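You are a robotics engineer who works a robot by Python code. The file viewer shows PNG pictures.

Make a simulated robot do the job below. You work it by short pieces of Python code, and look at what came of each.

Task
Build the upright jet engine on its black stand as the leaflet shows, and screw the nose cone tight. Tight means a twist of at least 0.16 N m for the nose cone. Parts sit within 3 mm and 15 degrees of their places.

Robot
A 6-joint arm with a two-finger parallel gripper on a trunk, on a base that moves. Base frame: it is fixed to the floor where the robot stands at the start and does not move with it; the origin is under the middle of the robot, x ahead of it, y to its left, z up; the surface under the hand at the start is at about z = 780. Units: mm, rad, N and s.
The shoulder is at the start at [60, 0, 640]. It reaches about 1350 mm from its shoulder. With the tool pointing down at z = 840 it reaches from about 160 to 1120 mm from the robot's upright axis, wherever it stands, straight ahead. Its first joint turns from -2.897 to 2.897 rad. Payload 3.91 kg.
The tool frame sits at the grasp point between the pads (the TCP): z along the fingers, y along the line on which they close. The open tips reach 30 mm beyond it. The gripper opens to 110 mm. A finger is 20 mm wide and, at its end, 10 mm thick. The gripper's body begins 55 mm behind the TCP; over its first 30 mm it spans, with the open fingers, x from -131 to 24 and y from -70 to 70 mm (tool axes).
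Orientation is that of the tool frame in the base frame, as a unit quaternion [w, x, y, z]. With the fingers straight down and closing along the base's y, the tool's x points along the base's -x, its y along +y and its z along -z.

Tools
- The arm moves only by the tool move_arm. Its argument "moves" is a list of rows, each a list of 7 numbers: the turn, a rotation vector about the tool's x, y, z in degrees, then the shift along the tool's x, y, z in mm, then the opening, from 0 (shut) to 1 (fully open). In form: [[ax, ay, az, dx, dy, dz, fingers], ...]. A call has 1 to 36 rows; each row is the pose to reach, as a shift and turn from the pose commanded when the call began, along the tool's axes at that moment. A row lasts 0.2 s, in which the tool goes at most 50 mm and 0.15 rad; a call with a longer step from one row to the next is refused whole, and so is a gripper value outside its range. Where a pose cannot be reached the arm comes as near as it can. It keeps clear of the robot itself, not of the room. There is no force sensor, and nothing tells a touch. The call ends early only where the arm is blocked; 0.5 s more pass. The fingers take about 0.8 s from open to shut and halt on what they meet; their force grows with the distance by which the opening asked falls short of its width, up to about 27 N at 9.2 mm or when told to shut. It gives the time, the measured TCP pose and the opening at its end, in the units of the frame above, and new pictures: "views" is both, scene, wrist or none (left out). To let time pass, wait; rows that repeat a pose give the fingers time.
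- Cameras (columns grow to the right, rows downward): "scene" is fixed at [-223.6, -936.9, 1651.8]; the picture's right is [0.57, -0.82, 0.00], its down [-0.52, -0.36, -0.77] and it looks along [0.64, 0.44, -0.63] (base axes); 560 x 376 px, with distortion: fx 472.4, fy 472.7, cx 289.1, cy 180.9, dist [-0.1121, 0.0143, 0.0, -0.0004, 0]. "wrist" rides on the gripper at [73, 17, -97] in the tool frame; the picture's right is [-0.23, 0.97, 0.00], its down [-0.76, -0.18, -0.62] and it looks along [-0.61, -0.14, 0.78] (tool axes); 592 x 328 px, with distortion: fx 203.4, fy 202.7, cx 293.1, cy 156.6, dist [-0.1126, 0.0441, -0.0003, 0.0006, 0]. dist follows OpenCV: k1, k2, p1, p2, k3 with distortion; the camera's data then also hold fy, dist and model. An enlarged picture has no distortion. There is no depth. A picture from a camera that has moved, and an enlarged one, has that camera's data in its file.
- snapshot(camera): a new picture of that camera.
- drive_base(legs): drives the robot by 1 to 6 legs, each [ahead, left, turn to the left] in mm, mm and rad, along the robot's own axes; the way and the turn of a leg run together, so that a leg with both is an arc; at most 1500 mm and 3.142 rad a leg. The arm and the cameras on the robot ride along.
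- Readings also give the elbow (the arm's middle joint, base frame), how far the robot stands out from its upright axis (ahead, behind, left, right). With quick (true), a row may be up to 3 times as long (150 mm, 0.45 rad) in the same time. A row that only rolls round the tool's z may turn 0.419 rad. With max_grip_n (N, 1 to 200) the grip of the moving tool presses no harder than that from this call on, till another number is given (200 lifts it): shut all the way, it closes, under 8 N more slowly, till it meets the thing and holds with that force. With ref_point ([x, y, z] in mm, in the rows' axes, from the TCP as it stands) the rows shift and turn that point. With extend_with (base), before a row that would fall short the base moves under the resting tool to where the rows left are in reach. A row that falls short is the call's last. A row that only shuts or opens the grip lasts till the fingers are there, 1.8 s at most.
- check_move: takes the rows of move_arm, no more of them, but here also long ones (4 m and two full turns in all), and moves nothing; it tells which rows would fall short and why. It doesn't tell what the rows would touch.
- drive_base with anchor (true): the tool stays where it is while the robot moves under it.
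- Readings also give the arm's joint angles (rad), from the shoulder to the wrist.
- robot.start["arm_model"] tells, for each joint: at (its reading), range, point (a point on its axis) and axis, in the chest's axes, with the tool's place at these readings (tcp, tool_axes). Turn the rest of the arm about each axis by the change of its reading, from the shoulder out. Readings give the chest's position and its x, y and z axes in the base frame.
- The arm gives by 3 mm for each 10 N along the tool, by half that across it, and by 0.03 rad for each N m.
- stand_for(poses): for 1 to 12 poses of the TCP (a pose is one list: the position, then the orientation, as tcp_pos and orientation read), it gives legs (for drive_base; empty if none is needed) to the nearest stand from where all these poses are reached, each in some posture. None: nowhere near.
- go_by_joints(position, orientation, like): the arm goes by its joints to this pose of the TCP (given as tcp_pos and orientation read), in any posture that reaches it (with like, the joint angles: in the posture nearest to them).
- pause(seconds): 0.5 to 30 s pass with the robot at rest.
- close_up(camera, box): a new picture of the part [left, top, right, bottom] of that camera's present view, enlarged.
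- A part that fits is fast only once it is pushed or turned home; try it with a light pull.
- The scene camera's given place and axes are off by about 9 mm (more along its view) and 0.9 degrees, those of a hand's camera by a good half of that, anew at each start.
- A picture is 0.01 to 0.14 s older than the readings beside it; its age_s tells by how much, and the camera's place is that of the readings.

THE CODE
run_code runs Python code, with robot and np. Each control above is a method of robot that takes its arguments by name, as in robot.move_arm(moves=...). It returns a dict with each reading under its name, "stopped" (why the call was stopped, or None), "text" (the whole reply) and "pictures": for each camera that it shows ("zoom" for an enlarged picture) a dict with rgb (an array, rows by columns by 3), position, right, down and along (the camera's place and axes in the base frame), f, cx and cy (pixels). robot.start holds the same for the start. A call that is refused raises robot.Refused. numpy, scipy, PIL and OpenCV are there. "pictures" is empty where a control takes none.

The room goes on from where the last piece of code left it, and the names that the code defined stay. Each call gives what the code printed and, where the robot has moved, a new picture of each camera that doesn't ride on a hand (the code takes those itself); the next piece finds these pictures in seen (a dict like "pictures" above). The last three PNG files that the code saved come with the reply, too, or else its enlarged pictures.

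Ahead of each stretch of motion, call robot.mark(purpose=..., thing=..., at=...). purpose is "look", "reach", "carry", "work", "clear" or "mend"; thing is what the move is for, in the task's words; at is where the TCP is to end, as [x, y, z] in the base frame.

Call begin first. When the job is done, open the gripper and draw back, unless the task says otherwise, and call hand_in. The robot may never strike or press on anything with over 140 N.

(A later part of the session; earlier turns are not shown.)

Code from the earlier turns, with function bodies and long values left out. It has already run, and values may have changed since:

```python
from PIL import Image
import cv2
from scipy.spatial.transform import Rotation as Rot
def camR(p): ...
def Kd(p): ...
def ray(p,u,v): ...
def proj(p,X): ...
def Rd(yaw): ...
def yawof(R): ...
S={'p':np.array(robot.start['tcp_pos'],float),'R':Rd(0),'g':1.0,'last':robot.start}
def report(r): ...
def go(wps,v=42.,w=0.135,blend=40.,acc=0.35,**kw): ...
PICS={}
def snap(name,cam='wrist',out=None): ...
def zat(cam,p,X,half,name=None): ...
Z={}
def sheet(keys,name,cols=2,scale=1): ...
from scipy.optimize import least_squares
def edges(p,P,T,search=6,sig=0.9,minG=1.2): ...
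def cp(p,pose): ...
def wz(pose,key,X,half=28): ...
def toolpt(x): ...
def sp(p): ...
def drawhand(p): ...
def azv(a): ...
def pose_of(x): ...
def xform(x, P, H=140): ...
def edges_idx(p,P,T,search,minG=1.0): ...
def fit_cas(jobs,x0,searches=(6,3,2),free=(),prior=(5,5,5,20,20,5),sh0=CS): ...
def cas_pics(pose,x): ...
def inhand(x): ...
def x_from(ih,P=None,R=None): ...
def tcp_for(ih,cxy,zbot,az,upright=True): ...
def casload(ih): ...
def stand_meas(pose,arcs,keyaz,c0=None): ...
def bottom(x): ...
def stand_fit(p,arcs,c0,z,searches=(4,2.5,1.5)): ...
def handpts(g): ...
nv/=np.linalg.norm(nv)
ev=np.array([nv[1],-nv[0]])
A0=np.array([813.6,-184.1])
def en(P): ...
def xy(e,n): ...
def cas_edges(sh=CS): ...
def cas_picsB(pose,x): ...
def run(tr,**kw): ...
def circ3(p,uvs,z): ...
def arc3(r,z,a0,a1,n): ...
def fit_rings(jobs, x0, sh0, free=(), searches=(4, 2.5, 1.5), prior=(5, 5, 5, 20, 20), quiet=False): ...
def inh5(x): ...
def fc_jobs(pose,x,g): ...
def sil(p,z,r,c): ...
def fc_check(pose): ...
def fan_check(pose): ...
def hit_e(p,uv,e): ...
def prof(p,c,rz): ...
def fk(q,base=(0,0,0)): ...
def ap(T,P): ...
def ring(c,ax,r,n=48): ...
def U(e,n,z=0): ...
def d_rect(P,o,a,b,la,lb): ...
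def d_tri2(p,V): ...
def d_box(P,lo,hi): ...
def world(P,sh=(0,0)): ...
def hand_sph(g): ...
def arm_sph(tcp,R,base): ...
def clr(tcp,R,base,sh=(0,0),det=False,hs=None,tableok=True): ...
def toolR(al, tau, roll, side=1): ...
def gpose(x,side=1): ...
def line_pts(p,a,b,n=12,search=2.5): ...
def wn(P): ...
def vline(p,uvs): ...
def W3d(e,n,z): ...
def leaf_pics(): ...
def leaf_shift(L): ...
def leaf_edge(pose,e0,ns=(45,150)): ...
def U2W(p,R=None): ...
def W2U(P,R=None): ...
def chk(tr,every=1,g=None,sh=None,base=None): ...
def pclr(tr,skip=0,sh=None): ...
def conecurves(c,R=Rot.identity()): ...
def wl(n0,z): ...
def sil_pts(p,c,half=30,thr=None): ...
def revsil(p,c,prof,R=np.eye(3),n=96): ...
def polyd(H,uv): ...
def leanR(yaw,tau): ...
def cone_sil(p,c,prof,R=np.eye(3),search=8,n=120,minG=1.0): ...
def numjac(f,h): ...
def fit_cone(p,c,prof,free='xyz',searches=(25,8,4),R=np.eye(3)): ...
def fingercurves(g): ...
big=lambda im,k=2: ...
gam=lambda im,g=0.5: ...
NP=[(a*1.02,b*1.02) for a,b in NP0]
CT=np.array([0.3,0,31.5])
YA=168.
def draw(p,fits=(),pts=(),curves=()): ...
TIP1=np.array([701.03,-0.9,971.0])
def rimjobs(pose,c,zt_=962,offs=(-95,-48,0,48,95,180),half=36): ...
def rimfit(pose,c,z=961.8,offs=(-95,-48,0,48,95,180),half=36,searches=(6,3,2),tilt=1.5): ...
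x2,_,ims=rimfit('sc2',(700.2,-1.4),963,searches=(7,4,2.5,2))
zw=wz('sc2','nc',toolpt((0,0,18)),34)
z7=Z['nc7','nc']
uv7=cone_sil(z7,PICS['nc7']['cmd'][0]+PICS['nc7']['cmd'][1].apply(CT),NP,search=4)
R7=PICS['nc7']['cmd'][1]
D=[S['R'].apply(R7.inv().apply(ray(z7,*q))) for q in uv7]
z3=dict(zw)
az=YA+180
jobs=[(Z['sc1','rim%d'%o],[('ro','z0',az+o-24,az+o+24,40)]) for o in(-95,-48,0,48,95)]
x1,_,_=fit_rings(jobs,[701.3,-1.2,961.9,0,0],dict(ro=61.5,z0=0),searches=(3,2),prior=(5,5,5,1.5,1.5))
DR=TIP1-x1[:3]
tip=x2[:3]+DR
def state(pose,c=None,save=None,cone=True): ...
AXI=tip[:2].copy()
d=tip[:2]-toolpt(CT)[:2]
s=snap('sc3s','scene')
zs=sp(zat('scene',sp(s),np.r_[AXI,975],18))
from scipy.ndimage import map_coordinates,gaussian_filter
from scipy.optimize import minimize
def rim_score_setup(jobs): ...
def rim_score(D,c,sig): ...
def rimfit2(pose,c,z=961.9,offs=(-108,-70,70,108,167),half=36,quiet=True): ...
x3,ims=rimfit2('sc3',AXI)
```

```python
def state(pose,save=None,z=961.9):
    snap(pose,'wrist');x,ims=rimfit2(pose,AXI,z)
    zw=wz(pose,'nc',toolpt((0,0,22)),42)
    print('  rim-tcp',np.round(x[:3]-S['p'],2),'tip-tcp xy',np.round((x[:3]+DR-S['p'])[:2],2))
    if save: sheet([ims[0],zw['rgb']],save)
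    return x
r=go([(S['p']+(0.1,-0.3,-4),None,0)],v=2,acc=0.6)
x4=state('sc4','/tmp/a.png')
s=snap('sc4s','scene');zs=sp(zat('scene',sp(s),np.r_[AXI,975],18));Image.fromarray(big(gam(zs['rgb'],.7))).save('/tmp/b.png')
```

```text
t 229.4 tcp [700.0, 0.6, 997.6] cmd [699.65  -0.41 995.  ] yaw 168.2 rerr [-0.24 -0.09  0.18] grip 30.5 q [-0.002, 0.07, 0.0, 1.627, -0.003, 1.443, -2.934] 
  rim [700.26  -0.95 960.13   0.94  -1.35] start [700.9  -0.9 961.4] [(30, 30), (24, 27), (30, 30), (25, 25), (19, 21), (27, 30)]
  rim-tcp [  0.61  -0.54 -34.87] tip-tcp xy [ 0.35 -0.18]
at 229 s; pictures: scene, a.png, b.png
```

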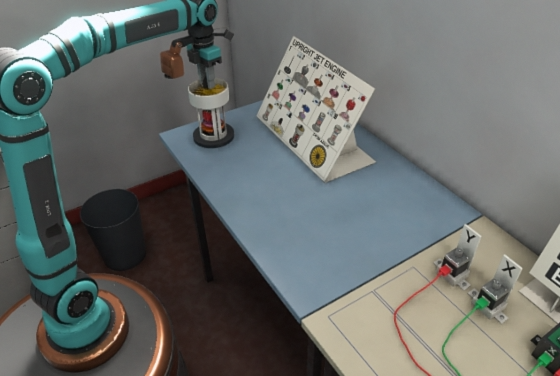

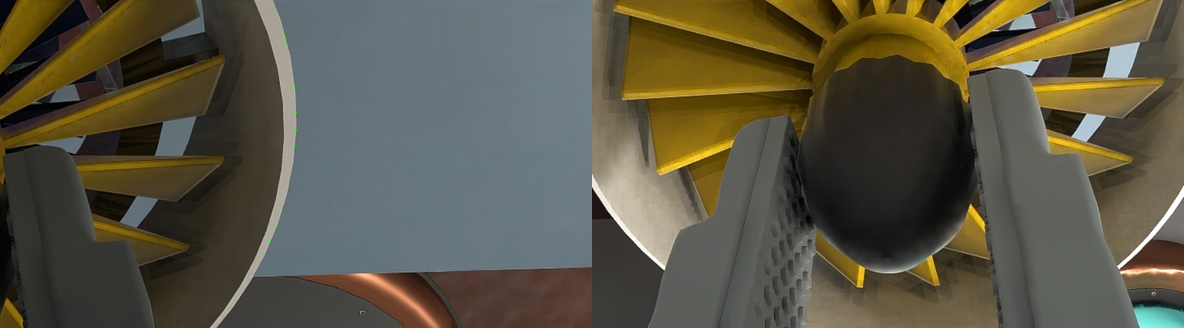

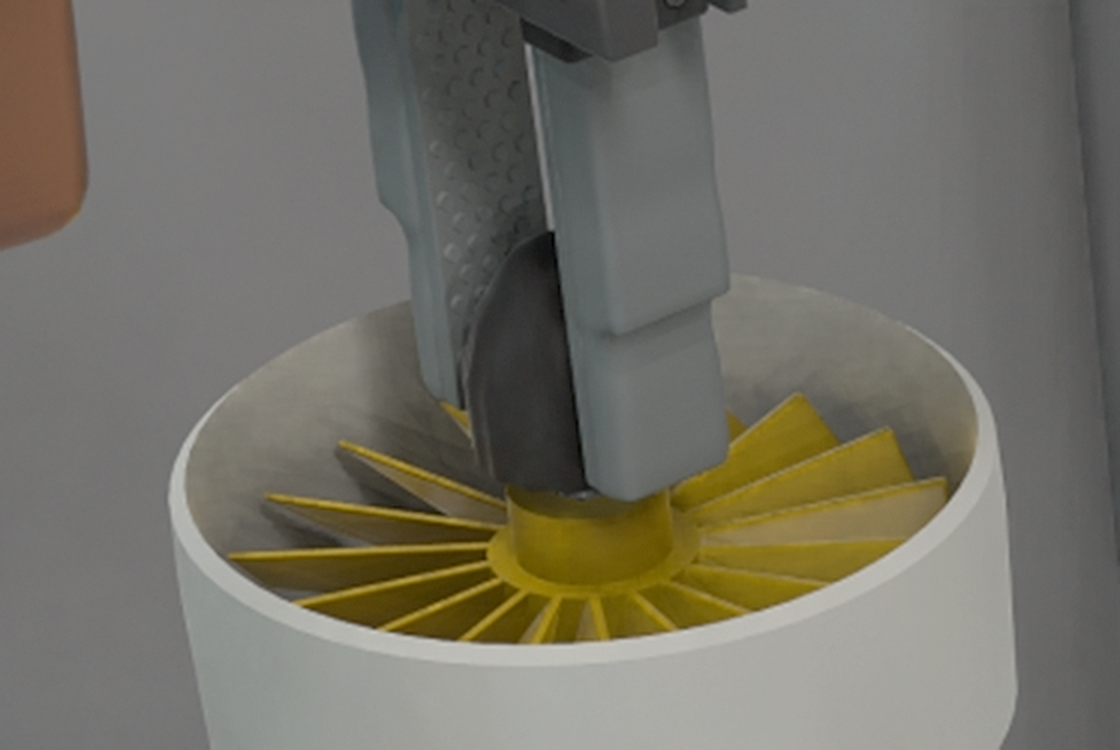

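```python
def engpic(name):
    s=snap(name,'scene');z=sp(zat('scene',sp(s),np.r_[AXI,885],46));Z[name,'eng']=z
    z2=sp(zat('scene',sp(s),np.r_[AXI,965],18));Z[name,'top']=z2;return z,z2
e0,t0=engpic('e0')
YAW=[168.]
def rollrows(y1,w=0.3,dz=0,g=None,acc=0.35):
    y0=YAW[0];T=abs(np.radians(y1-y0))/w
    ta=min(1/acc,np.sqrt(T/acc));vm=acc*ta;Tt=T/vm+ta;N=max(1,int(np.ceil(Tt)));tt=np.arange(1,N+1)*Tt/N
    ss=np.where(tt<ta,.5*acc*tt**2,np.where(tt>Tt-ta,T-.5*acc*(Tt-tt)**2,.5*acc*ta**2+vm*(tt-ta)))/T;ss[-1]=1
    return [(y0+(y1-y0)*s_,dz*s_) for s_ in ss]
def roll(y1,w=0.3,dz=0,g=None,pre=(),post=(),**kw):
    # rows are written by hand so that a roll of over half a turn keeps its sense
    g=S['g'] if g is None else g/110.;y0=YAW[0]
    rows=[[0,0,0,0,0,0,gg/110.] for gg in pre]+[[0,0,float(y0-y),0,0,float(-z),g] for y,z in rollrows(y1,w,dz)]
    rows+=[rows[-1][:6]+[gg/110.] for gg in post]
    r=robot.move_arm(moves=rows,**kw)
    S['p']=S['p']+(0,0,dz);S['R']=Rd(y1);S['g']=rows[-1][6];S['last']=r;YAW[0]=y1
    if r['stopped'] or [k for k in r if 'reach' in k]: print('!!!!',r['text'])
    report(r);return r
print((Rd(168)*Rot.from_euler('z',10,degrees=True)*Rd(158).inv()).magnitude())
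robot.mark(purpose='work',thing='nose cone',at=[float(x) for x in S['p']])
r=roll(78,w=0.2)
x5=state('sc5');e1,t1=engpic('e1')
sheet([e0['rgb'],e1['rgb'],t0['rgb'],t1['rgb']],'/tmp/a.png')
```

```text
2.220446049250313e-16
t 232.1 tcp [700.1, 0.6, 997.3] cmd [699.65  -0.41 995.  ] yaw 78.0 rerr [-0.07  0.09 -0.02] grip 30.5 q [-0.002, 0.07, 0.0, 1.627, -0.003, 1.443, -1.36] 
  rim [699.62  -1.18 960.41   1.9    1.1 ] start [699.4  -1.2 961.2] [(30, 30), (27, 30), (30, 30), (25, 26), (18, 22), (26, 28)]
  rim-tcp [ -0.03  -0.77 -34.59] tip-tcp xy [-0.29 -0.41]
at 232 s; pictures: scene, a.png
```

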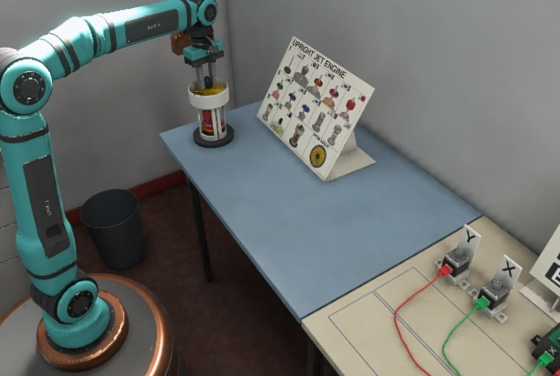

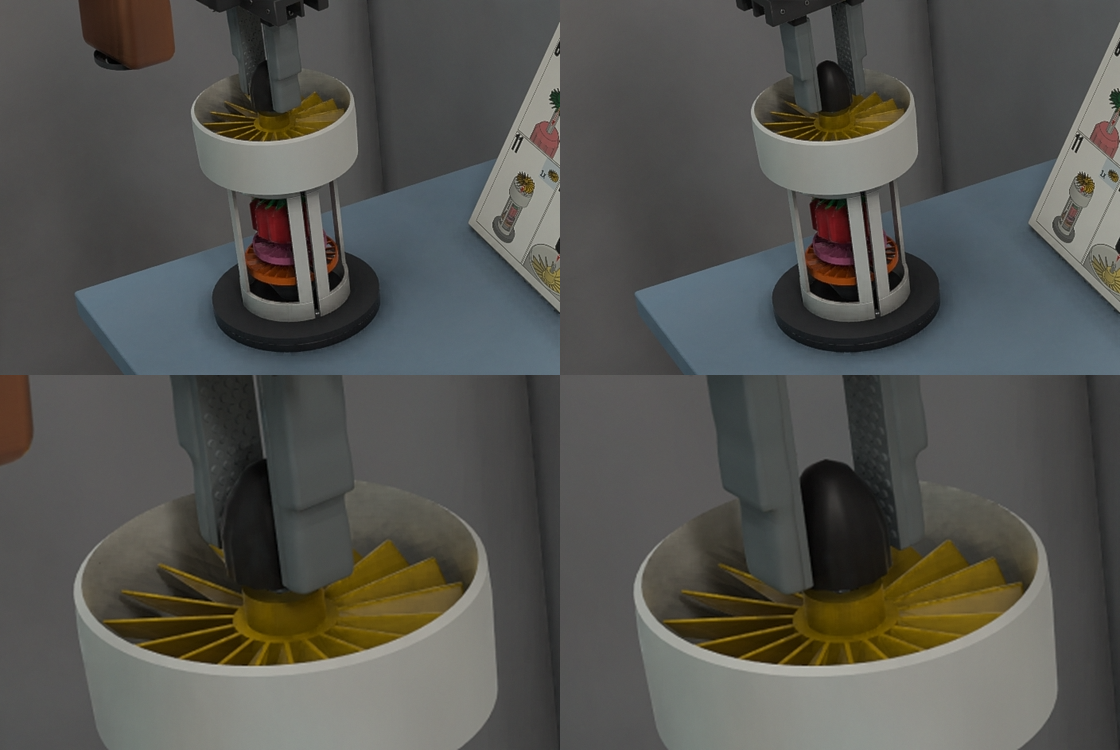

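```python
try:
    r=roll(-168,w=0.36,dz=-0.5)
except robot.Refused as ex:
    print('refused',ex);r=roll(-168,w=0.36)
x6=state('sc6','/tmp/b.png');e2,t2=engpic('e2')
sheet([e0['rgb'],e2['rgb'],t0['rgb'],t2['rgb']],'/tmp/a.png')
```

```text
t 235.6 tcp [699.9, -0.1, 996.3] cmd [699.65  -0.41 994.5 ] yaw -168.2 rerr [-0.1  -0.13 -0.18] grip 30.5 q [-0.002, 0.07, 0.0, 1.628, -0.002, 1.44, 2.936] 
  rim [700.25  -0.78 960.79   1.64  -0.51] start [700.4  -0.7 961.6] [(30, 30), (26, 29), (30, 30), (24, 25), (17, 19), (30, 30)]
  rim-tcp [  0.6   -0.37 -33.71] tip-tcp xy [ 0.34 -0.01]
at 236 s; pictures: scene, b.png, a.png
```

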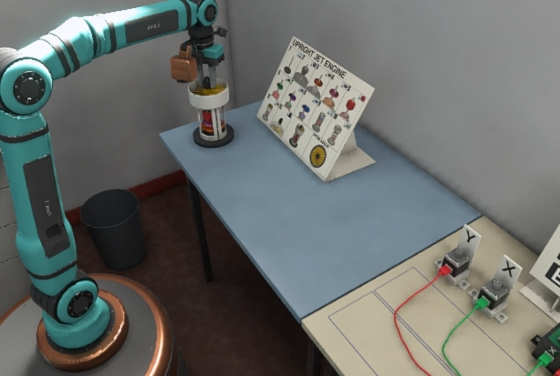

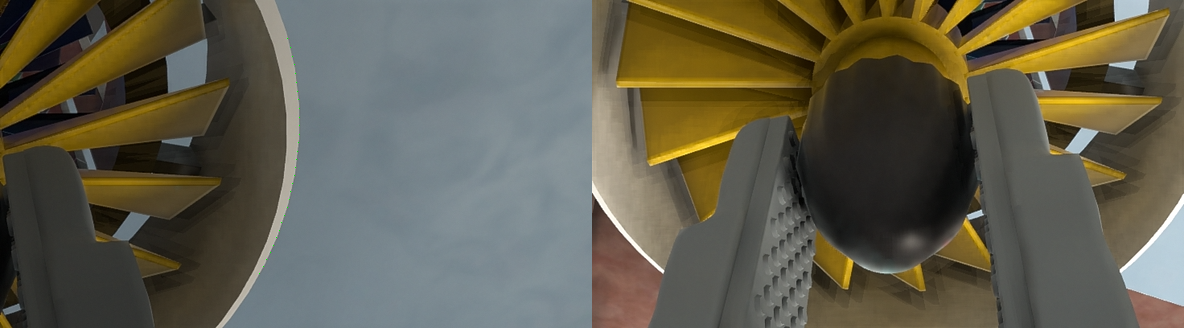

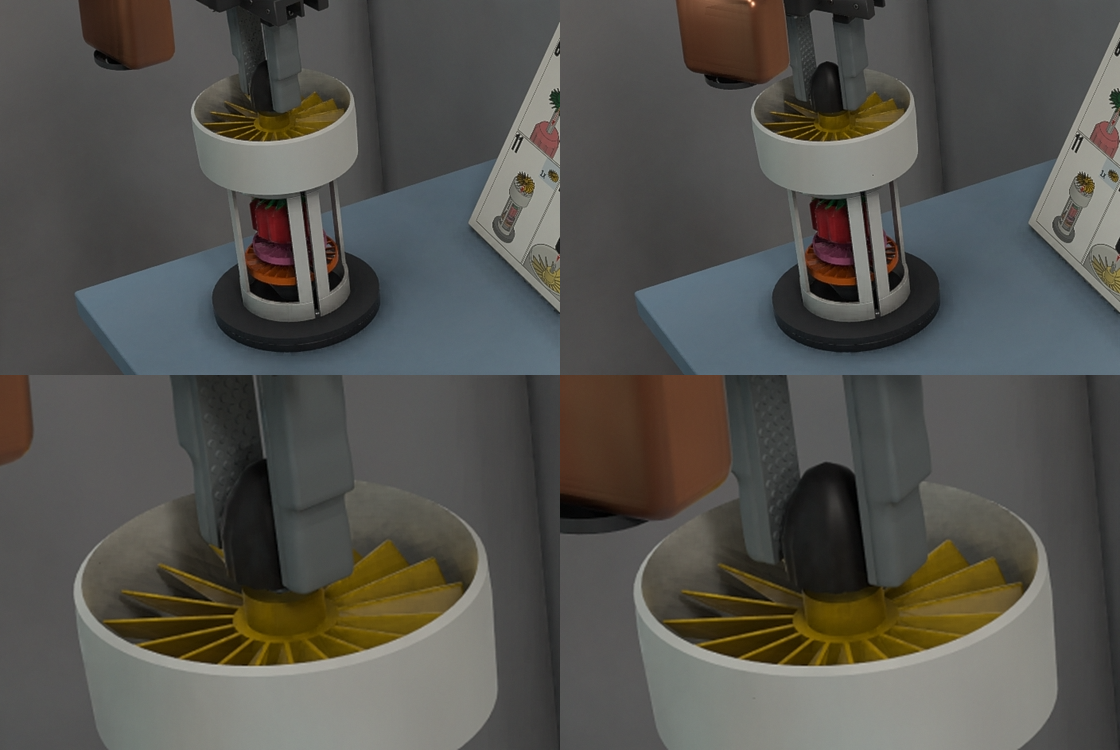

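```python
PITCH=1.25
def rewind(y=168,dz=0,f=12):
    return roll(y,w=0.41,dz=dz,g=40,pre=[40],post=[0],max_grip_n=f)
def stroke(y=-168,w=0.41):
    return roll(y,w=w,dz=-PITCH*(YAW[0]-y)/360,g=0)
def cone_tool(pose):
    # height of the cone's rim in the tool frame, from its near edge against the yellow hub
    p=Z[pose,'nc'];P,R=PICS[pose]['cmd'];az=yawof(R)+180+13
    return p
r=rewind(dz=0.3)
x7=state('sc7')
r=stroke()
x8=state('sc8');e3,t3=engpic('e3')
sheet([Z['sc7','nc']['rgb'],Z['sc8','nc']['rgb'],e3['rgb'],t3['rgb']],'/tmp/a.png')
```

```text
t 241.0 tcp [698.9, -0.3, 994.6] cmd [699.65  -0.41 994.8 ] yaw 168.2 rerr [0.   0.   0.18] grip 31.3 q [0.0, 0.068, 0.0, 1.632, 0.0, 1.436, -2.936] 
  rim [700.56  -1.12 962.43  -0.55   0.23] start [701.1  -1.1 963.7] [(30, 30), (25, 28), (30, 30), (24, 25), (15, 21), (29, 30)]
  rim-tcp [  0.91  -0.71 -32.37] tip-tcp xy [ 0.65 -0.35]
t 245.1 tcp [699.6, -0.6, 994.9] cmd [699.65  -0.41 993.63] yaw -167.9 rerr [-0.14  0.22  0.06] grip 31.3 q [-0.002, 0.07, 0.0, 1.632, -0.002, 1.44, 2.932] 
  rim [700.68  -0.74 962.39   1.21  -3.96] start [700.7  -0.7 963.3] [(30, 30), (27, 30), (30, 30), (24, 24), (17, 21), (30, 30)]
  rim-tcp [  1.03  -0.33 -31.25] tip-tcp xy [0.77 0.02]
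at 245 s; pictures: scene, a.png
```

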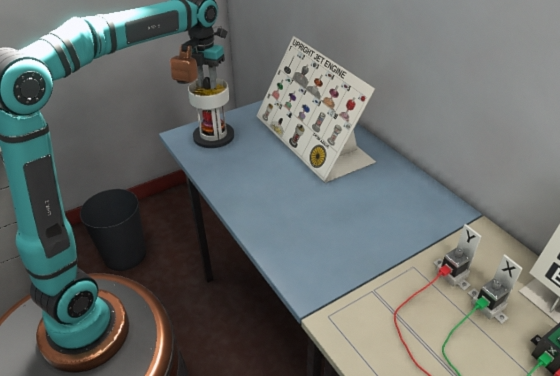

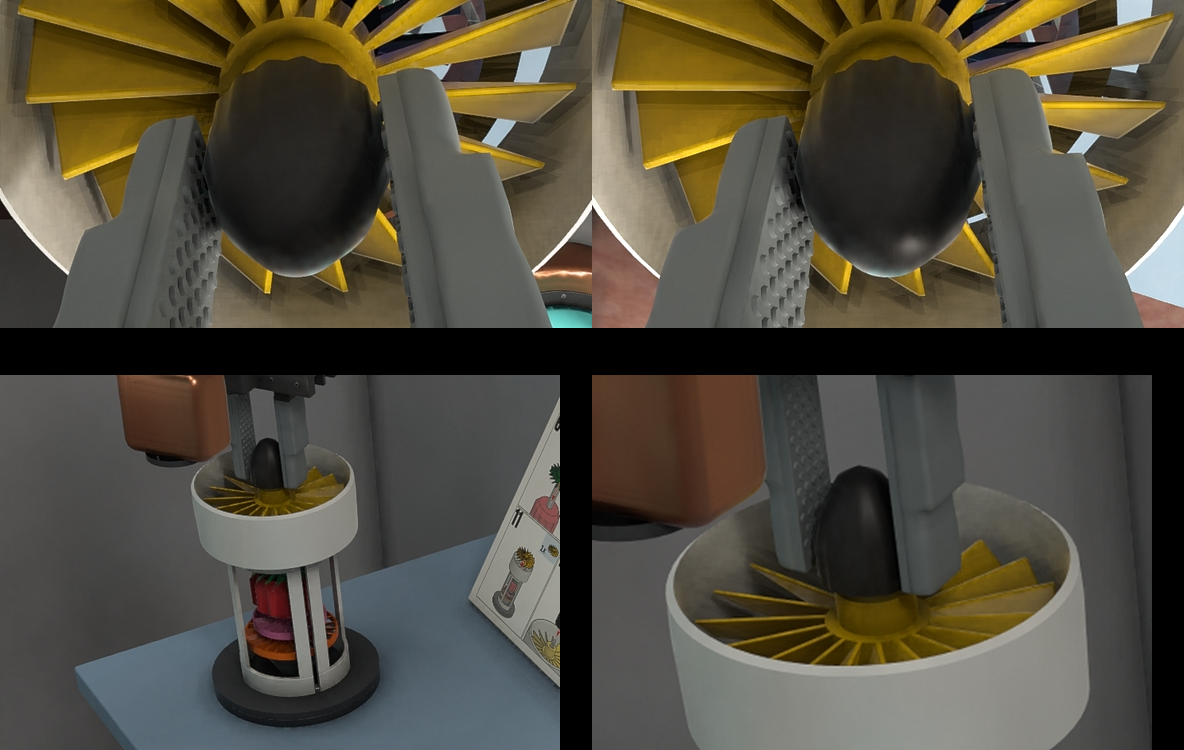

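```python
r=rewind(dz=0.4);x9=state('sc9');r=stroke();x10=state('sc10');e4,t4=engpic('e4')
d=np.abs(e4['rgb'][190:].astype(float)-e3['rgb'][190:].astype(float)).mean(2);print('engine change',(d>25).sum())
if (d>25).sum()<150:
    r=rewind();x11=state('sc11');r=stroke();x12=state('sc12');e5,t5=engpic('e5')
    sheet([Z['sc11','nc']['rgb'],Z['sc12','nc']['rgb'],e5['rgb'],t5['rgb']],'/tmp/a.png')
else: sheet([Z['sc9','nc']['rgb'],Z['sc10','nc']['rgb'],e4['rgb'],t4['rgb']],'/tmp/a.png')
```

```text
t 250.8 tcp [699.9, -0.2, 995.2] cmd [699.65  -0.41 994.03] yaw 168.2 rerr [-0.23  0.02  0.18] grip 31.3 q [-0.002, 0.068, 0.0, 1.632, -0.003, 1.436, -2.93] 
  rim [700.1   -1.01 962.14   1.97  -0.71] start [700.7  -1.  963.5] [(30, 30), (25, 28), (30, 30), (23, 24), (10, 21), (30, 30)]
  rim-tcp [  0.45  -0.59 -31.9 ] tip-tcp xy [ 0.2  -0.24]
t 254.8 tcp [699.8, 0.5, 993.9] cmd [699.65  -0.41 992.87] yaw -167.7 rerr [-0.24  0.09  0.29] grip 31.3 q [-0.002, 0.07, 0.0, 1.632, -0.003, 1.436, 2.93] 
  rim [700.16  -0.88 962.11   2.37  -1.8 ] start [700.2  -0.8 963.1] [(30, 30), (28, 30), (30, 30), (23, 24), (18, 23), (30, 30)]
  rim-tcp [  0.51  -0.46 -30.76] tip-tcp xy [ 0.25 -0.11]
engine change 0
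t 260.4 tcp [699.5, 0.5, 993.9] cmd [699.65  -0.41 992.87] yaw 168.2 rerr [-0.01 -0.11  0.18] grip 30.5 q [0.0, 0.068, 0.0, 1.635, 0.0, 1.433, -2.936] 
  rim [700.34  -1.1  962.2   -0.28  -2.27] start [700.8  -1.1 963.6] [(30, 30), (24, 28), (30, 30), (24, 27), (1, 21), (29, 30)]
  rim-tcp [  0.69  -0.69 -30.67] tip-tcp xy [ 0.44 -0.33]
t 264.5 tcp [700.7, 0.6, 992.6] cmd [699.65  -0.41 991.7 ] yaw -167.8 rerr [-0.1  -0.13  0.17] grip 30.5 q [-0.002, 0.07, 0.0, 1.635, -0.003, 1.433, 2.929] 
  rim [700.4   -0.79 962.21   1.56  -0.45] start [700.4  -0.7 963.2] [(30, 30), (28, 30), (30, 30), (25, 25), (14, 22), (30, 30)]
  rim-tcp [  0.75  -0.38 -29.49] tip-tcp xy [ 0.49 -0.02]
at 265 s; pictures: scene, a.png
```

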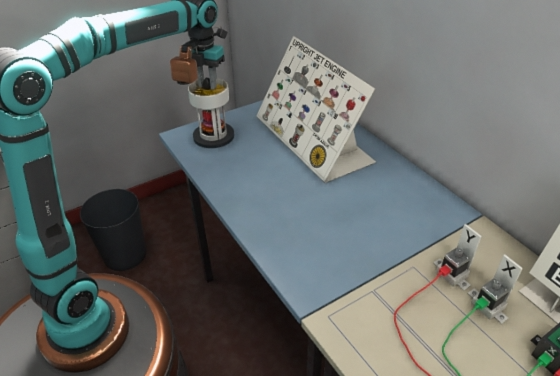

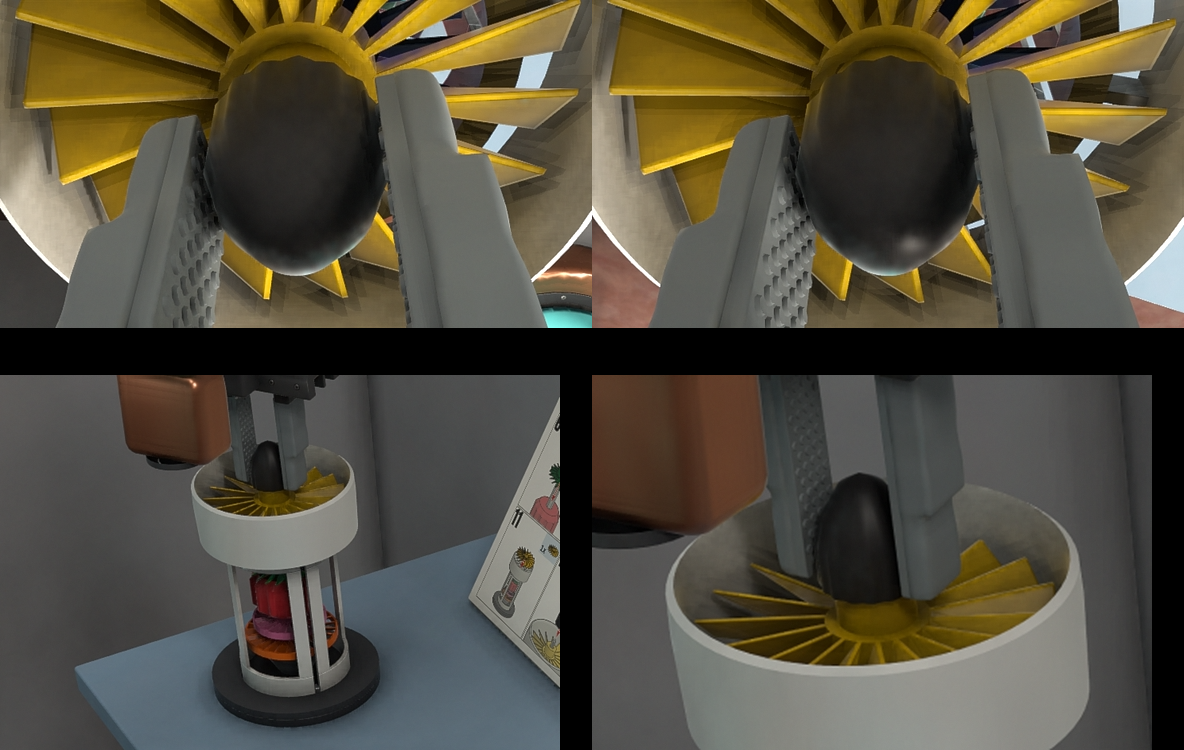

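```python
cam=t5['position'];azc=np.degrees(np.arctan2(cam[1]-AXI[1],cam[0]-AXI[0]))
# axis in the scene picture from the fan case rim
x,shp,ims=fit_rings([(t5,[('ro','z0',azc-110,azc+110,100)])],[AXI[0],AXI[1],961.9,0,0],dict(ro=61.5,z0=0),searches=(7,4,2),prior=(5,5,.01,.1,.1))
cs=x[:3]
def zedge(p,r,z0,a0,a1,search=5):
    P,T=arc3(r,z0,azc+a0,azc+a1,30);P[:,:2]+=cs[:2];uv=edges(p,P,T,search=search,minG=.5);zz=[]
    for u,v in uv:
        d=ray(p,u,v);o=p['position'];oc=o[:2]-cs[:2];A=d[:2]@d[:2];B=oc@d[:2];Cc=oc@oc-r*r;disc=B*B-A*Cc
        if disc>0: zz.append((o+d*(-B-np.sqrt(disc))/A)[2])
    return np.array(zz),uv
zh,uvh=zedge(t1,12,958.7,-45,45);print('hub top',np.round(zh,1),np.median(zh))
zc,uvc=zedge(t5,15.6,960.6,-35,25);print('cone base now',np.round(zc,1),np.median(zc))
zc1,uvc1=zedge(t1,15.6,965,-15,45);print('cone base at 90deg',np.median(zc1))
cr=lambda im:big(gam(im[130:290,200:380],.6),4)
sheet([cr(draw(t1,fits=[dict(uv=uvh),dict(uv=uvc1)])),cr(draw(t5,fits=[dict(uv=uvc)]))],'/tmp/a.png')
```

```text
pose [702.22   2.87 961.9    0.03   0.04] {}
   [('ro', np.float64(-244.78954941818716), 41, 75, 0.29)]
hub top [960.1 960.5 959.8 959.9 960.1 960.2 960.1 960.  959.9 959.9 959.8 958.9 959.1 960.  960.  960.  959.8 959.1 959.  959.  958.9 958.8 959.  959.3 959.3 959.2
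 959.1] 959.7973360273053
cone base now [959.7 959.7 961.9 960.9 960.2 961.2 959.3 959.5 960.6 960.5 960.6 962.  961.9 961.4 961.4 961.5 961.6 959.  960.8] 960.8443094852367
cone base at 90deg 964.7639475748498
at 265 s; pictures: a.png
```

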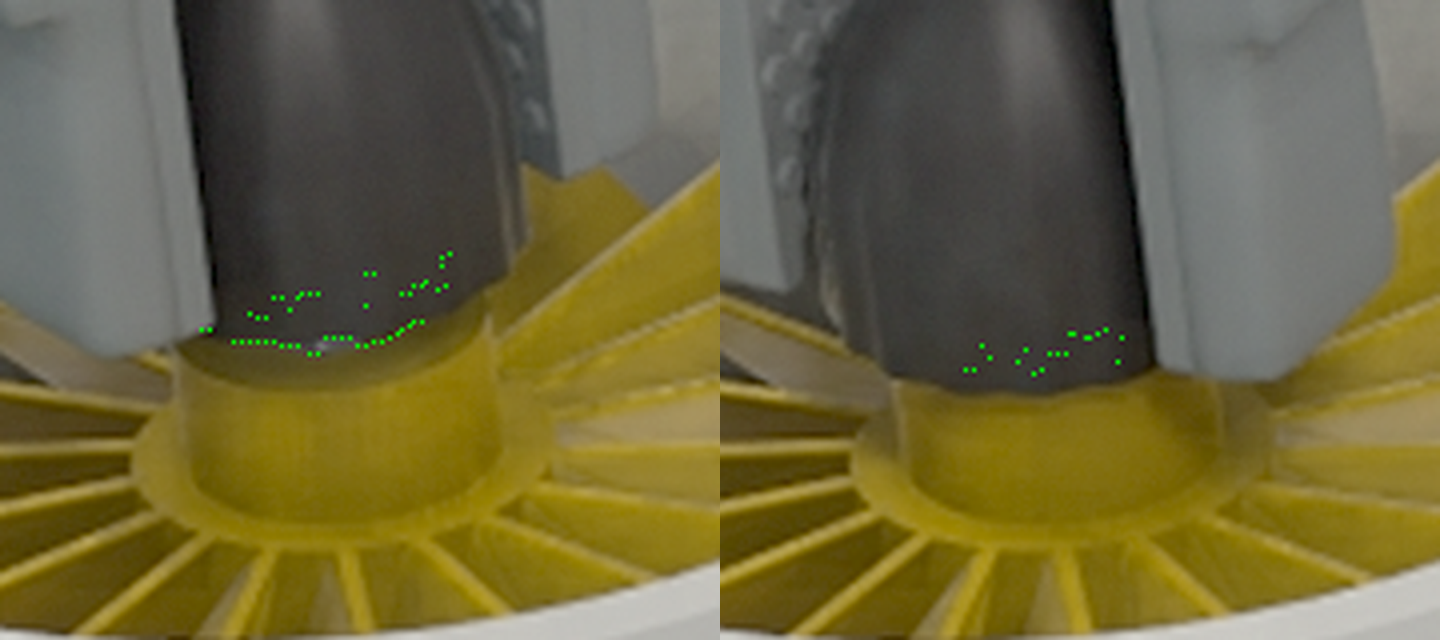

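```python
r=rewind();x13=state('sc13');r=stroke(w=0.38);x14=state('sc14');e6,t6=engpic('e6')
d=np.abs(e6['rgb'][190:].astype(float)-e3['rgb'][190:].astype(float)).mean(2);print('engine change',(d>25).sum())
sheet([Z['sc13','nc']['rgb'],Z['sc14','nc']['rgb'],e6['rgb'],t6['rgb']],'/tmp/a.png')
sheet([cr(t5['rgb']),cr(t6['rgb'])],'/tmp/b.png')
```

```text
t 270.1 tcp [700.8, 0.7, 992.9] cmd [699.65  -0.41 991.7 ] yaw 167.9 rerr [-0.23  0.02 -0.06] grip 30.9 q [-0.002, 0.07, 0.0, 1.634, -0.003, 1.435, -2.927] 
  rim [700.49  -0.82 962.42   2.75 -17.  ] start [700.9  -0.9 963.2] [(29, 30), (27, 29), (7, 12), (0, 3), (18, 22), (22, 30)]
  rim-tcp [  0.84  -0.41 -29.28] tip-tcp xy [ 0.58 -0.06]
t 274.5 tcp [700.3, 0.7, 991.7] cmd [699.65  -0.41 990.53] yaw -167.6 rerr [-0.11 -0.01  0.4 ] grip 31.0 q [0.0, 0.07, 0.0, 1.637, 0.0, 1.431, 2.929] 
  rim [699.9   -1.14 961.9   -0.3   -0.33] start [699.9  -1.1 962.8] [(30, 30), (26, 29), (30, 30), (23, 24), (17, 21), (30, 30)]
  rim-tcp [  0.25  -0.73 -28.64] tip-tcp xy [-0.01 -0.38]
engine change 3035
at 275 s; pictures: scene, a.png, b.png
```

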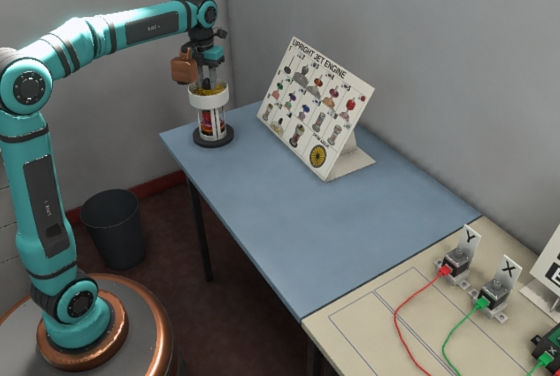

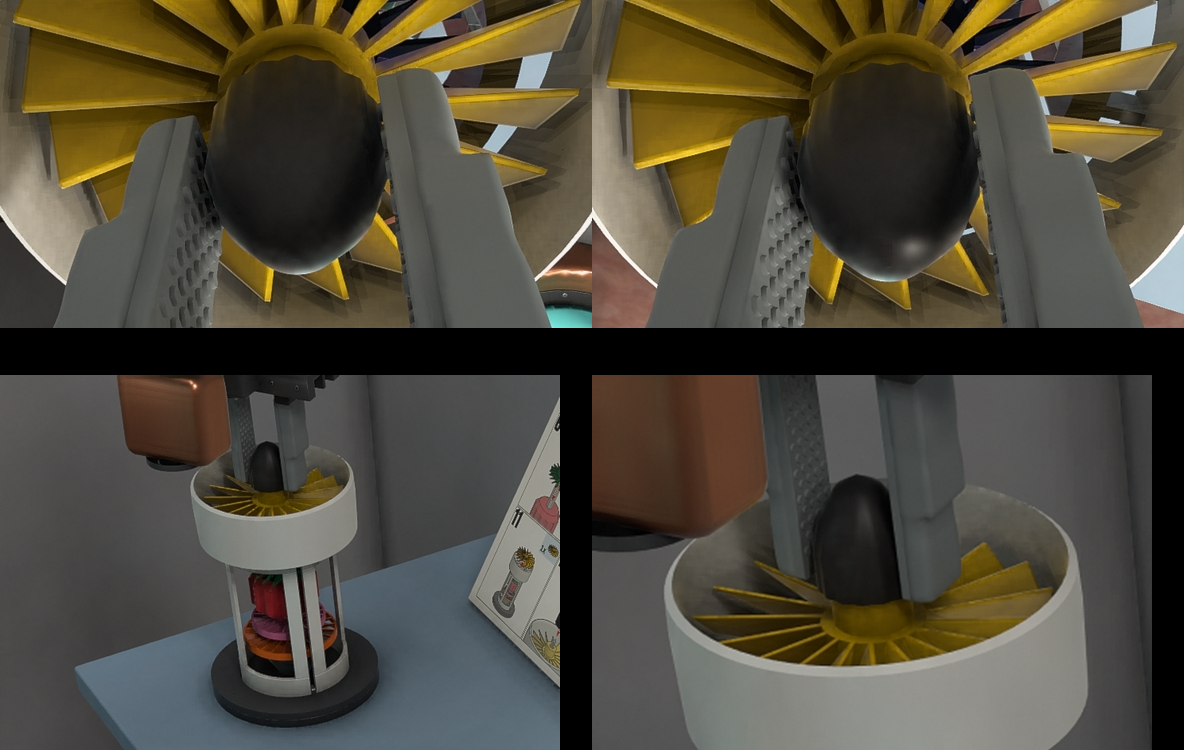

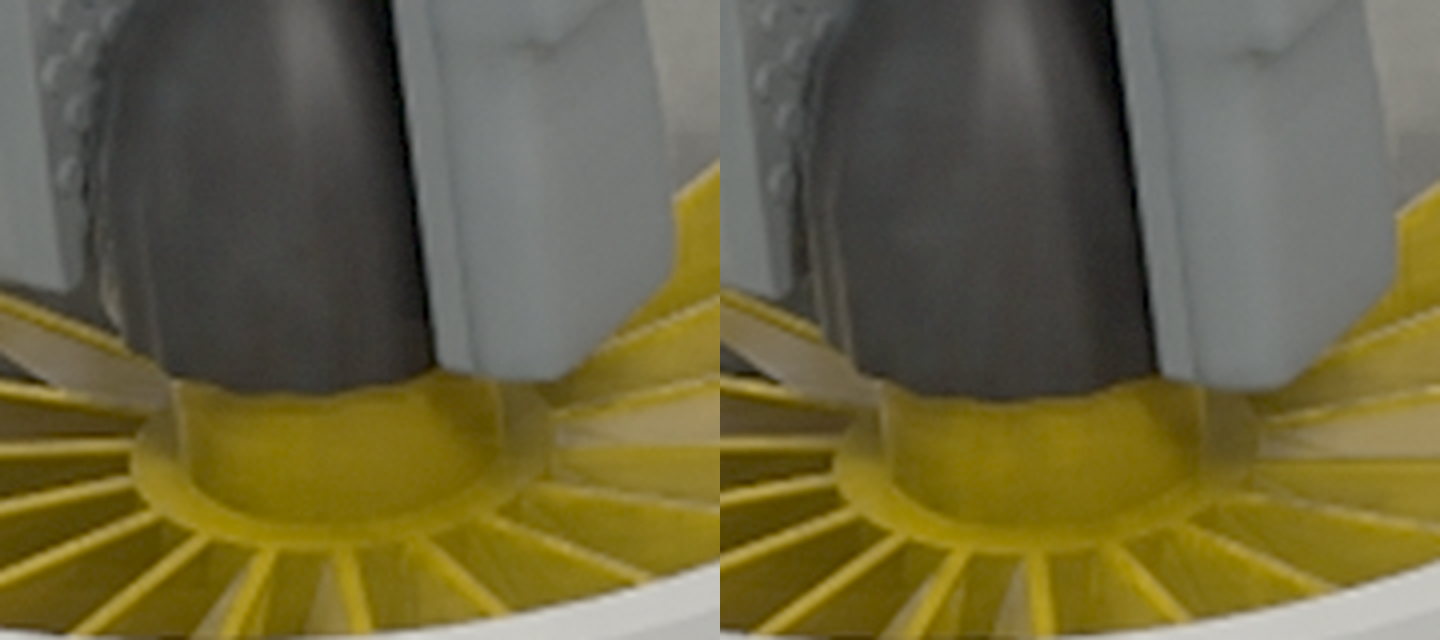

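```python
s=snap('e6b','scene');zb=sp(zat('scene',sp(s),np.r_[AXI,830],26));Z['e6','low']=zb
c2=lambda im:big(gam(im[150:365,190:400],.6),3)
sheet([c2(e5['rgb']),c2(e6['rgb'])],'/tmp/a.png')
Image.fromarray(big(gam(zb['rgb'],.6))).save('/tmp/b.png')
sheet([big(PICS['sc12']['rgb'][:200,180:410],3),big(PICS['sc14']['rgb'][:200,180:410],3)],'/tmp/c.png')
```

```text
at 275 s; pictures: a.png, b.png, c.png
```

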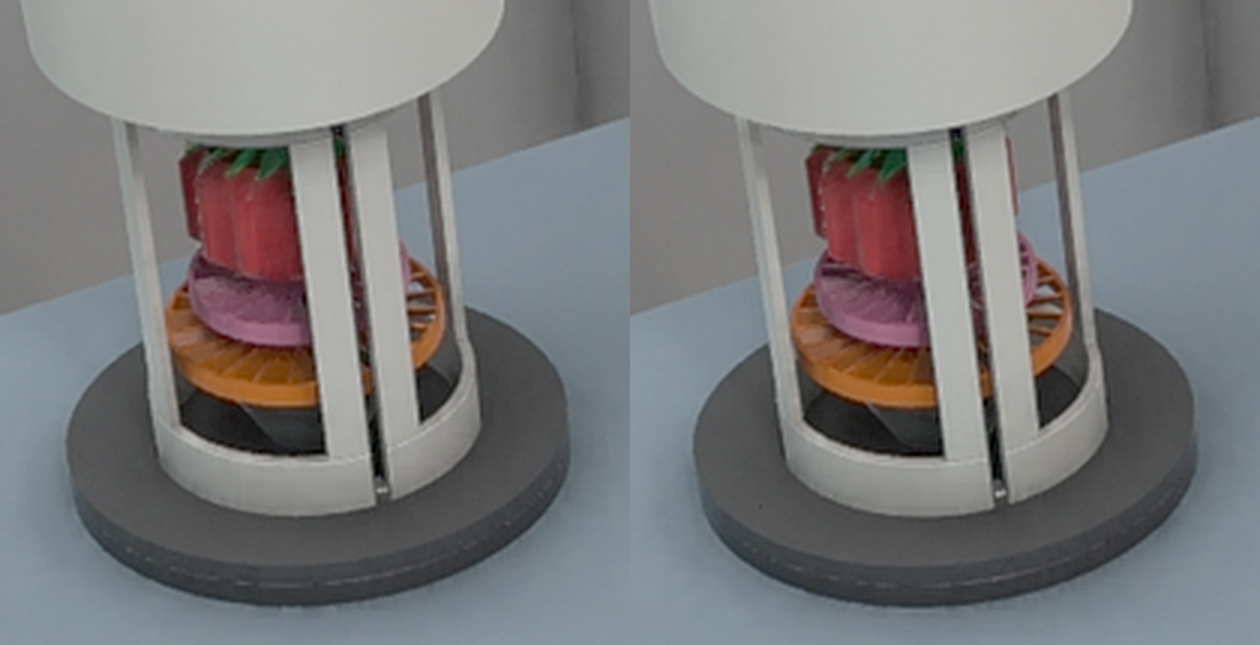

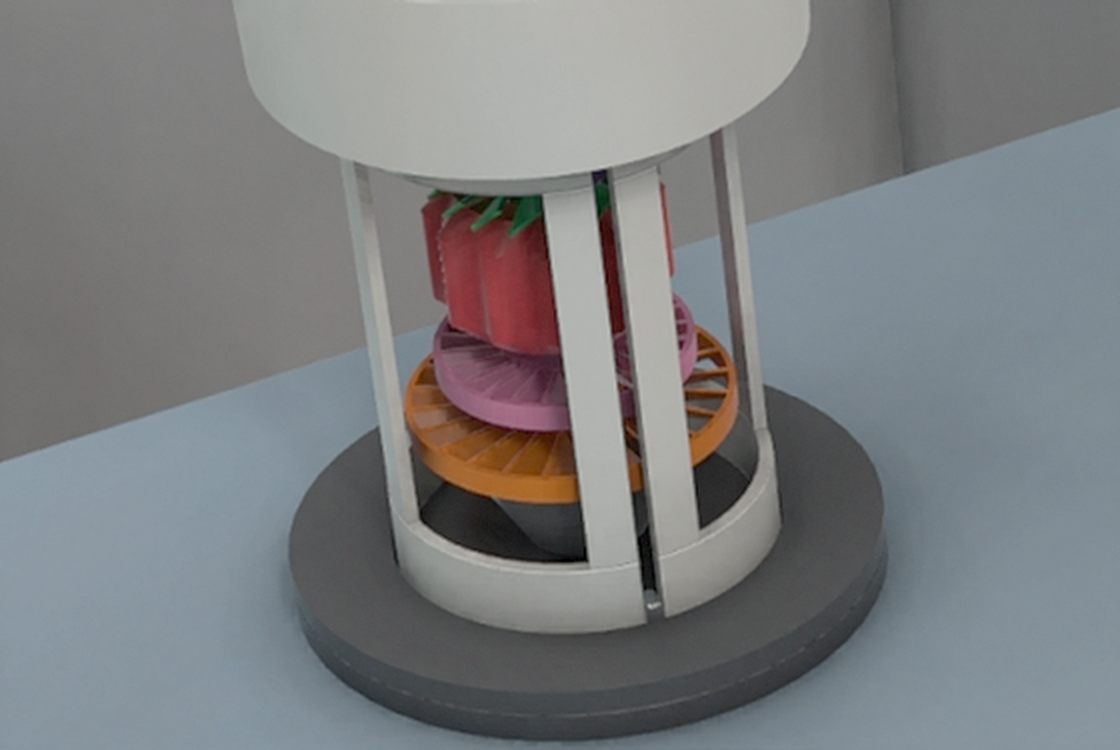

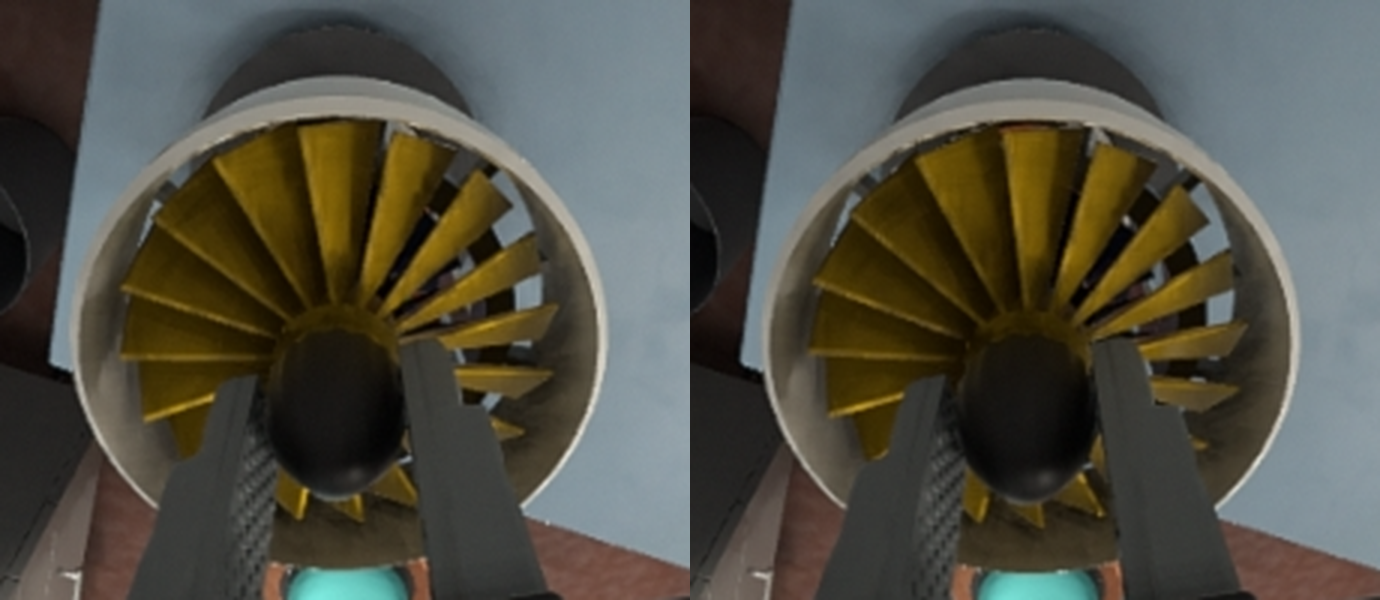

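```python
Image.fromarray(big(gam(PICS['sc14']['rgb'],.7))).save('/tmp/a.png')
print([k for k in Z if k[0] in('sc12','sc14')])
print([ (k) for k in PICS.keys()])
```

```text
[('sc12', 'rn-108'), ('sc12', 'rn-70'), ('sc12', 'rn70'), ('sc12', 'rn108'), ('sc12', 'rn167'), ('sc12', 'rn-13'), ('sc12', 'nc'), ('sc14', 'rn-108'), ('sc14', 'rn-70'), ('sc14', 'rn70'), ('sc14', 'rn108'), ('sc14', 'rn167'), ('sc14', 'rn-13'), ('sc14', 'nc')]
['w0', 'w1', 's1', 'w2', 's2', 'w3', 'w4', 's4', 'w5', 's5', 'w6', 's6', 'w7', 's7', 'w8', 's8', 's9', 'w10', 'w11', 'w12', 's12', 'w13', 'w14', 's15', 'w16', 'w17', 'w18', 'w19', 'w20', 's21', 'w22', 'w23', 'w24', 's24', 'w25', 's26', 'w27', 'w28', 'w29', 'w30', 'w31', 's32', 'w33', 's33', 'w34', 'w35', 'w36', 'w37', 's38', 'w39', 'w40', 'w41', 'w42', 'w43', 's44', 'w45', 'w46', 'w47', 'w48', 's48', 'w49', 's49', 's50', 'w51', 's51', 'w52', 'w53', 'w54', 'w55', 's55', 'w56', 's56', 'w57', 's57', 's58', 'w59', 'w60', 'w61', 's61', 'w62', 's62', 'w63', 's63', 'w64', 's64', 's65', 'w66', 'w67', 'w68', 'w69', 's69', 'w70', 's70', 'w71', 'w72', 's72', 's73', 'w73', 'w74', 's74', 'w75', 'w76', 'w77', 's77', 's_now', 'w_now', 'nc1', 'nc1s', 'nc2', 'nc2s', 'nc3', 'nc4', 'nc4s', 'nc5', 'nc6', 'nc6s', 'nc7', 'nc7s', 'sc1', 'sc2', 'sc3', 'sc3s', 'sc4', 'sc4s', 'e0', 'sc5', 'e1', 'sc6', 'e2', 'sc7', 'sc8', 'e3', 'sc9', 'sc10', 'e4', 'sc11', 'sc12', 'e5', 'sc13', 'sc14', 'e6', 'e6b']
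at 275 s; pictures: a.png
```

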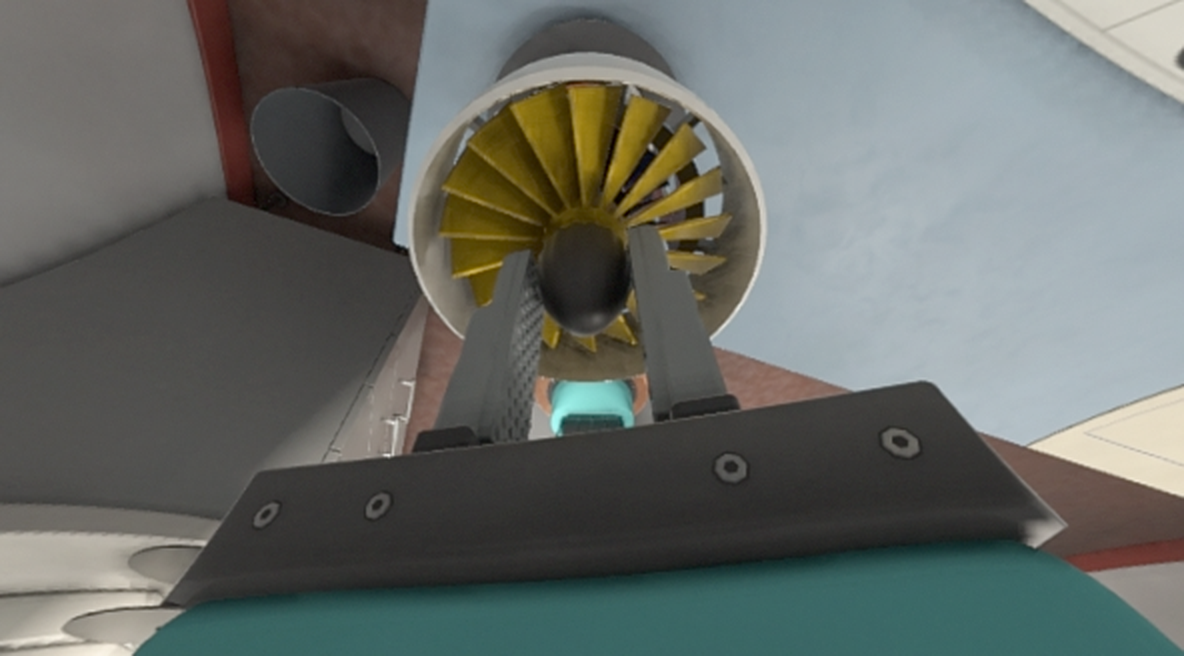

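```python
def bgpts(pose):
    p=cp(PICS[pose],pose);g=gaussian_filter(p['rgb'].astype(float).mean(2),1.0);gy,gx=np.gradient(g);G=np.hypot(gx,gy)
    m=np.ones(G.shape,np.uint8);m[:4]=0;m[-4:]=0;m[:,:4]=0;m[:,-4:]=0
    cv2.fillPoly(m,[np.array([(60,328),(76,298),(125,228),(203,218),(222,160),(200,120),(215,60),(245,30),(290,0),(340,25),(385,80),(390,130),(362,180),(375,192),(468,184),(540,262),(545,285),(592,320),(592,328)],np.int32)],0)
    v,u=np.nonzero((G>2.0)&(m>0));K,d=Kd(p);n=cv2.undistortPointsIter(np.c_[u,v].astype(float)[:,None],K,d,None,None,(3,100,1e-9))[:,0]
    r=np.c_[n,np.ones(len(n))]@camR(p).T;r/=np.linalg.norm(r,axis=1)[:,None];o=p['position']
    t=np.where(r[:,2]<-.05,(779-o[2])/np.minimum(r[:,2],-1e-3),1e4);Q=o+r*t[:,None];E=np.c_[(Q[:,:2]-A0)@ev,(Q[:,:2]-A0)@nv]
    on=(E[:,0]>-250)&(E[:,1]>-340)&(E[:,1]<290)&(E[:,0]<2000)
    t=np.where(on,t,1100.);return p,o+r*t[:,None],g[v,u],np.c_[u,v]
def twist(a,b):
    pa,X,I,uv=bgpts(a);pb=cp(PICS[b],b);gb=gaussian_filter(pb['rgb'].astype(float).mean(2),1.0);c=PICS[b]['cmd'][0]
    def f(x,sig=None):
        Xw=Rot.from_rotvec(np.radians(x[:3])).inv().apply(X-c-x[3:6])+c;q=proj(pb,Xw)
        e=map_coordinates(gb,[q[:,1],q[:,0]],order=1,mode='nearest')*x[6]+x[7]-I
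        return np.r_[e,x[3:6]*6]
    x=np.r_[np.zeros(6),1,0];st=np.array([.02]*3+[.1]*3+[.01,.1])
    jac=lambda x:np.array([(f(x+d)-f(x-d))/(2*d.sum()) for d in np.diag(st)]).T
    r_=least_squares(f,x,jac=jac,loss='soft_l1',f_scale=3)
    print(a,'->',b,'extra rot (deg, base xyz)',np.round(r_.x[:3],3),'shift',np.round(r_.x[3:6],2),'res %.2f'%np.median(np.abs(r_.fun)),len(X));return r_.x
np.set_printoptions(precision=3,suppress=True)
for b in('sc6','sc8','sc10','sc14'): twist('sc12',b)
for b in('sc7','sc9','sc13','sc4'): twist('sc11',b)
```

```text
sc12 -> sc6 extra rot (deg, base xyz) [ 0.067  0.003 -0.339] shift [ 0.23 -0.44  1.78] res 1.40 14942
sc12 -> sc8 extra rot (deg, base xyz) [ 0.072  0.191 -0.161] shift [-0.16 -0.34  0.04] res 1.14 14942
sc12 -> sc10 extra rot (deg, base xyz) [0.006 0.087 0.012] shift [ 0.28 -0.16  0.2 ] res 0.92 14942
sc12 -> sc14 extra rot (deg, base xyz) [0.118 0.002 0.055] shift [0.17 0.62 0.15] res 0.97 14942
sc11 -> sc7 extra rot (deg, base xyz) [ 0.012 -0.032 -0.046] shift [-0.41 -0.17 -0.02] res 0.79 12043
sc11 -> sc9 extra rot (deg, base xyz) [-0.166  0.033 -0.204] shift [ 0.21 -0.21  0.26] res 0.87 12043
sc11 -> sc13 extra rot (deg, base xyz) [-0.196  0.216 -0.374] shift [0.19 0.23 0.14] res 1.03 12043
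sc11 -> sc4 extra rot (deg, base xyz) [-0.11  -0.038 -0.117] shift [-0.57 -0.41  2.47] res 1.08 12043
at 275 s; pictures: none, as the robot has not moved
```

```python
def fanpolar(pose,x,zz=-15.5):
    p=Z[pose,'nc'];az=np.arange(0,360,.1);g=gaussian_filter(p['rgb'].astype(float)[:,:,0],1.);out=[]
    for r_ in np.arange(24,44,2):
        q=proj(p,np.c_[x[0]+r_*np.cos(np.radians(az)),x[1]+r_*np.sin(np.radians(az)),np.full(len(az),x[2]+zz)])
        out.append(map_coordinates(g,[q[:,1],q[:,0]],order=1,cval=np.nan))
    return az,np.array(out)
r=roll(-170.5,w=0.03,g=0,pre=[0],max_grip_n=20)
x15=state('sc15');e7,t7=engpic('e7')
twist('sc14','sc15');twist('sc12','sc15')
s=snap('e7b','scene');zb2=sp(zat('scene',sp(s),np.r_[AXI,830],26));Z['e7','low']=zb2
d=np.abs(zb2['rgb'].astype(float)-zb['rgb'].astype(float)).mean(2);print('engine change',(d>20).sum())
sheet([Z['sc14','nc']['rgb'],Z['sc15','nc']['rgb'],gam(zb['rgb'],.6),gam(zb2['rgb'],.6),gam(t6['rgb'],.6),gam(t7['rgb'],.6)],'/tmp/a.png')
```

```text
t 276.2 tcp [700.1, 0.7, 991.7] cmd [699.651  -0.411 990.533] yaw -169.7 rerr [-0.009  0.114  0.827] grip 31.0 q [0.0, 0.07, 0.0, 1.637, 0.0, 1.433, 2.964] 
  rim [700.21  -1.09 961.93  -0.2   -2.35] start [700.4  -1.  962.6] [(30, 30), (26, 28), (30, 30), (24, 24), (17, 23), (30, 30)]
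  rim-tcp [  0.56  -0.68 -28.6 ] tip-tcp xy [ 0.3  -0.32]
sc14 -> sc15 extra rot (deg, base xyz) [-0.019  0.035  0.54 ] shift [-0.93 -0.02  0.46] res 1.44 14398
sc12 -> sc15 extra rot (deg, base xyz) [0.102 0.038 0.591] shift [-0.74  0.6   0.58] res 1.55 14942
engine change 1
at 276 s; pictures: scene, a.png
```

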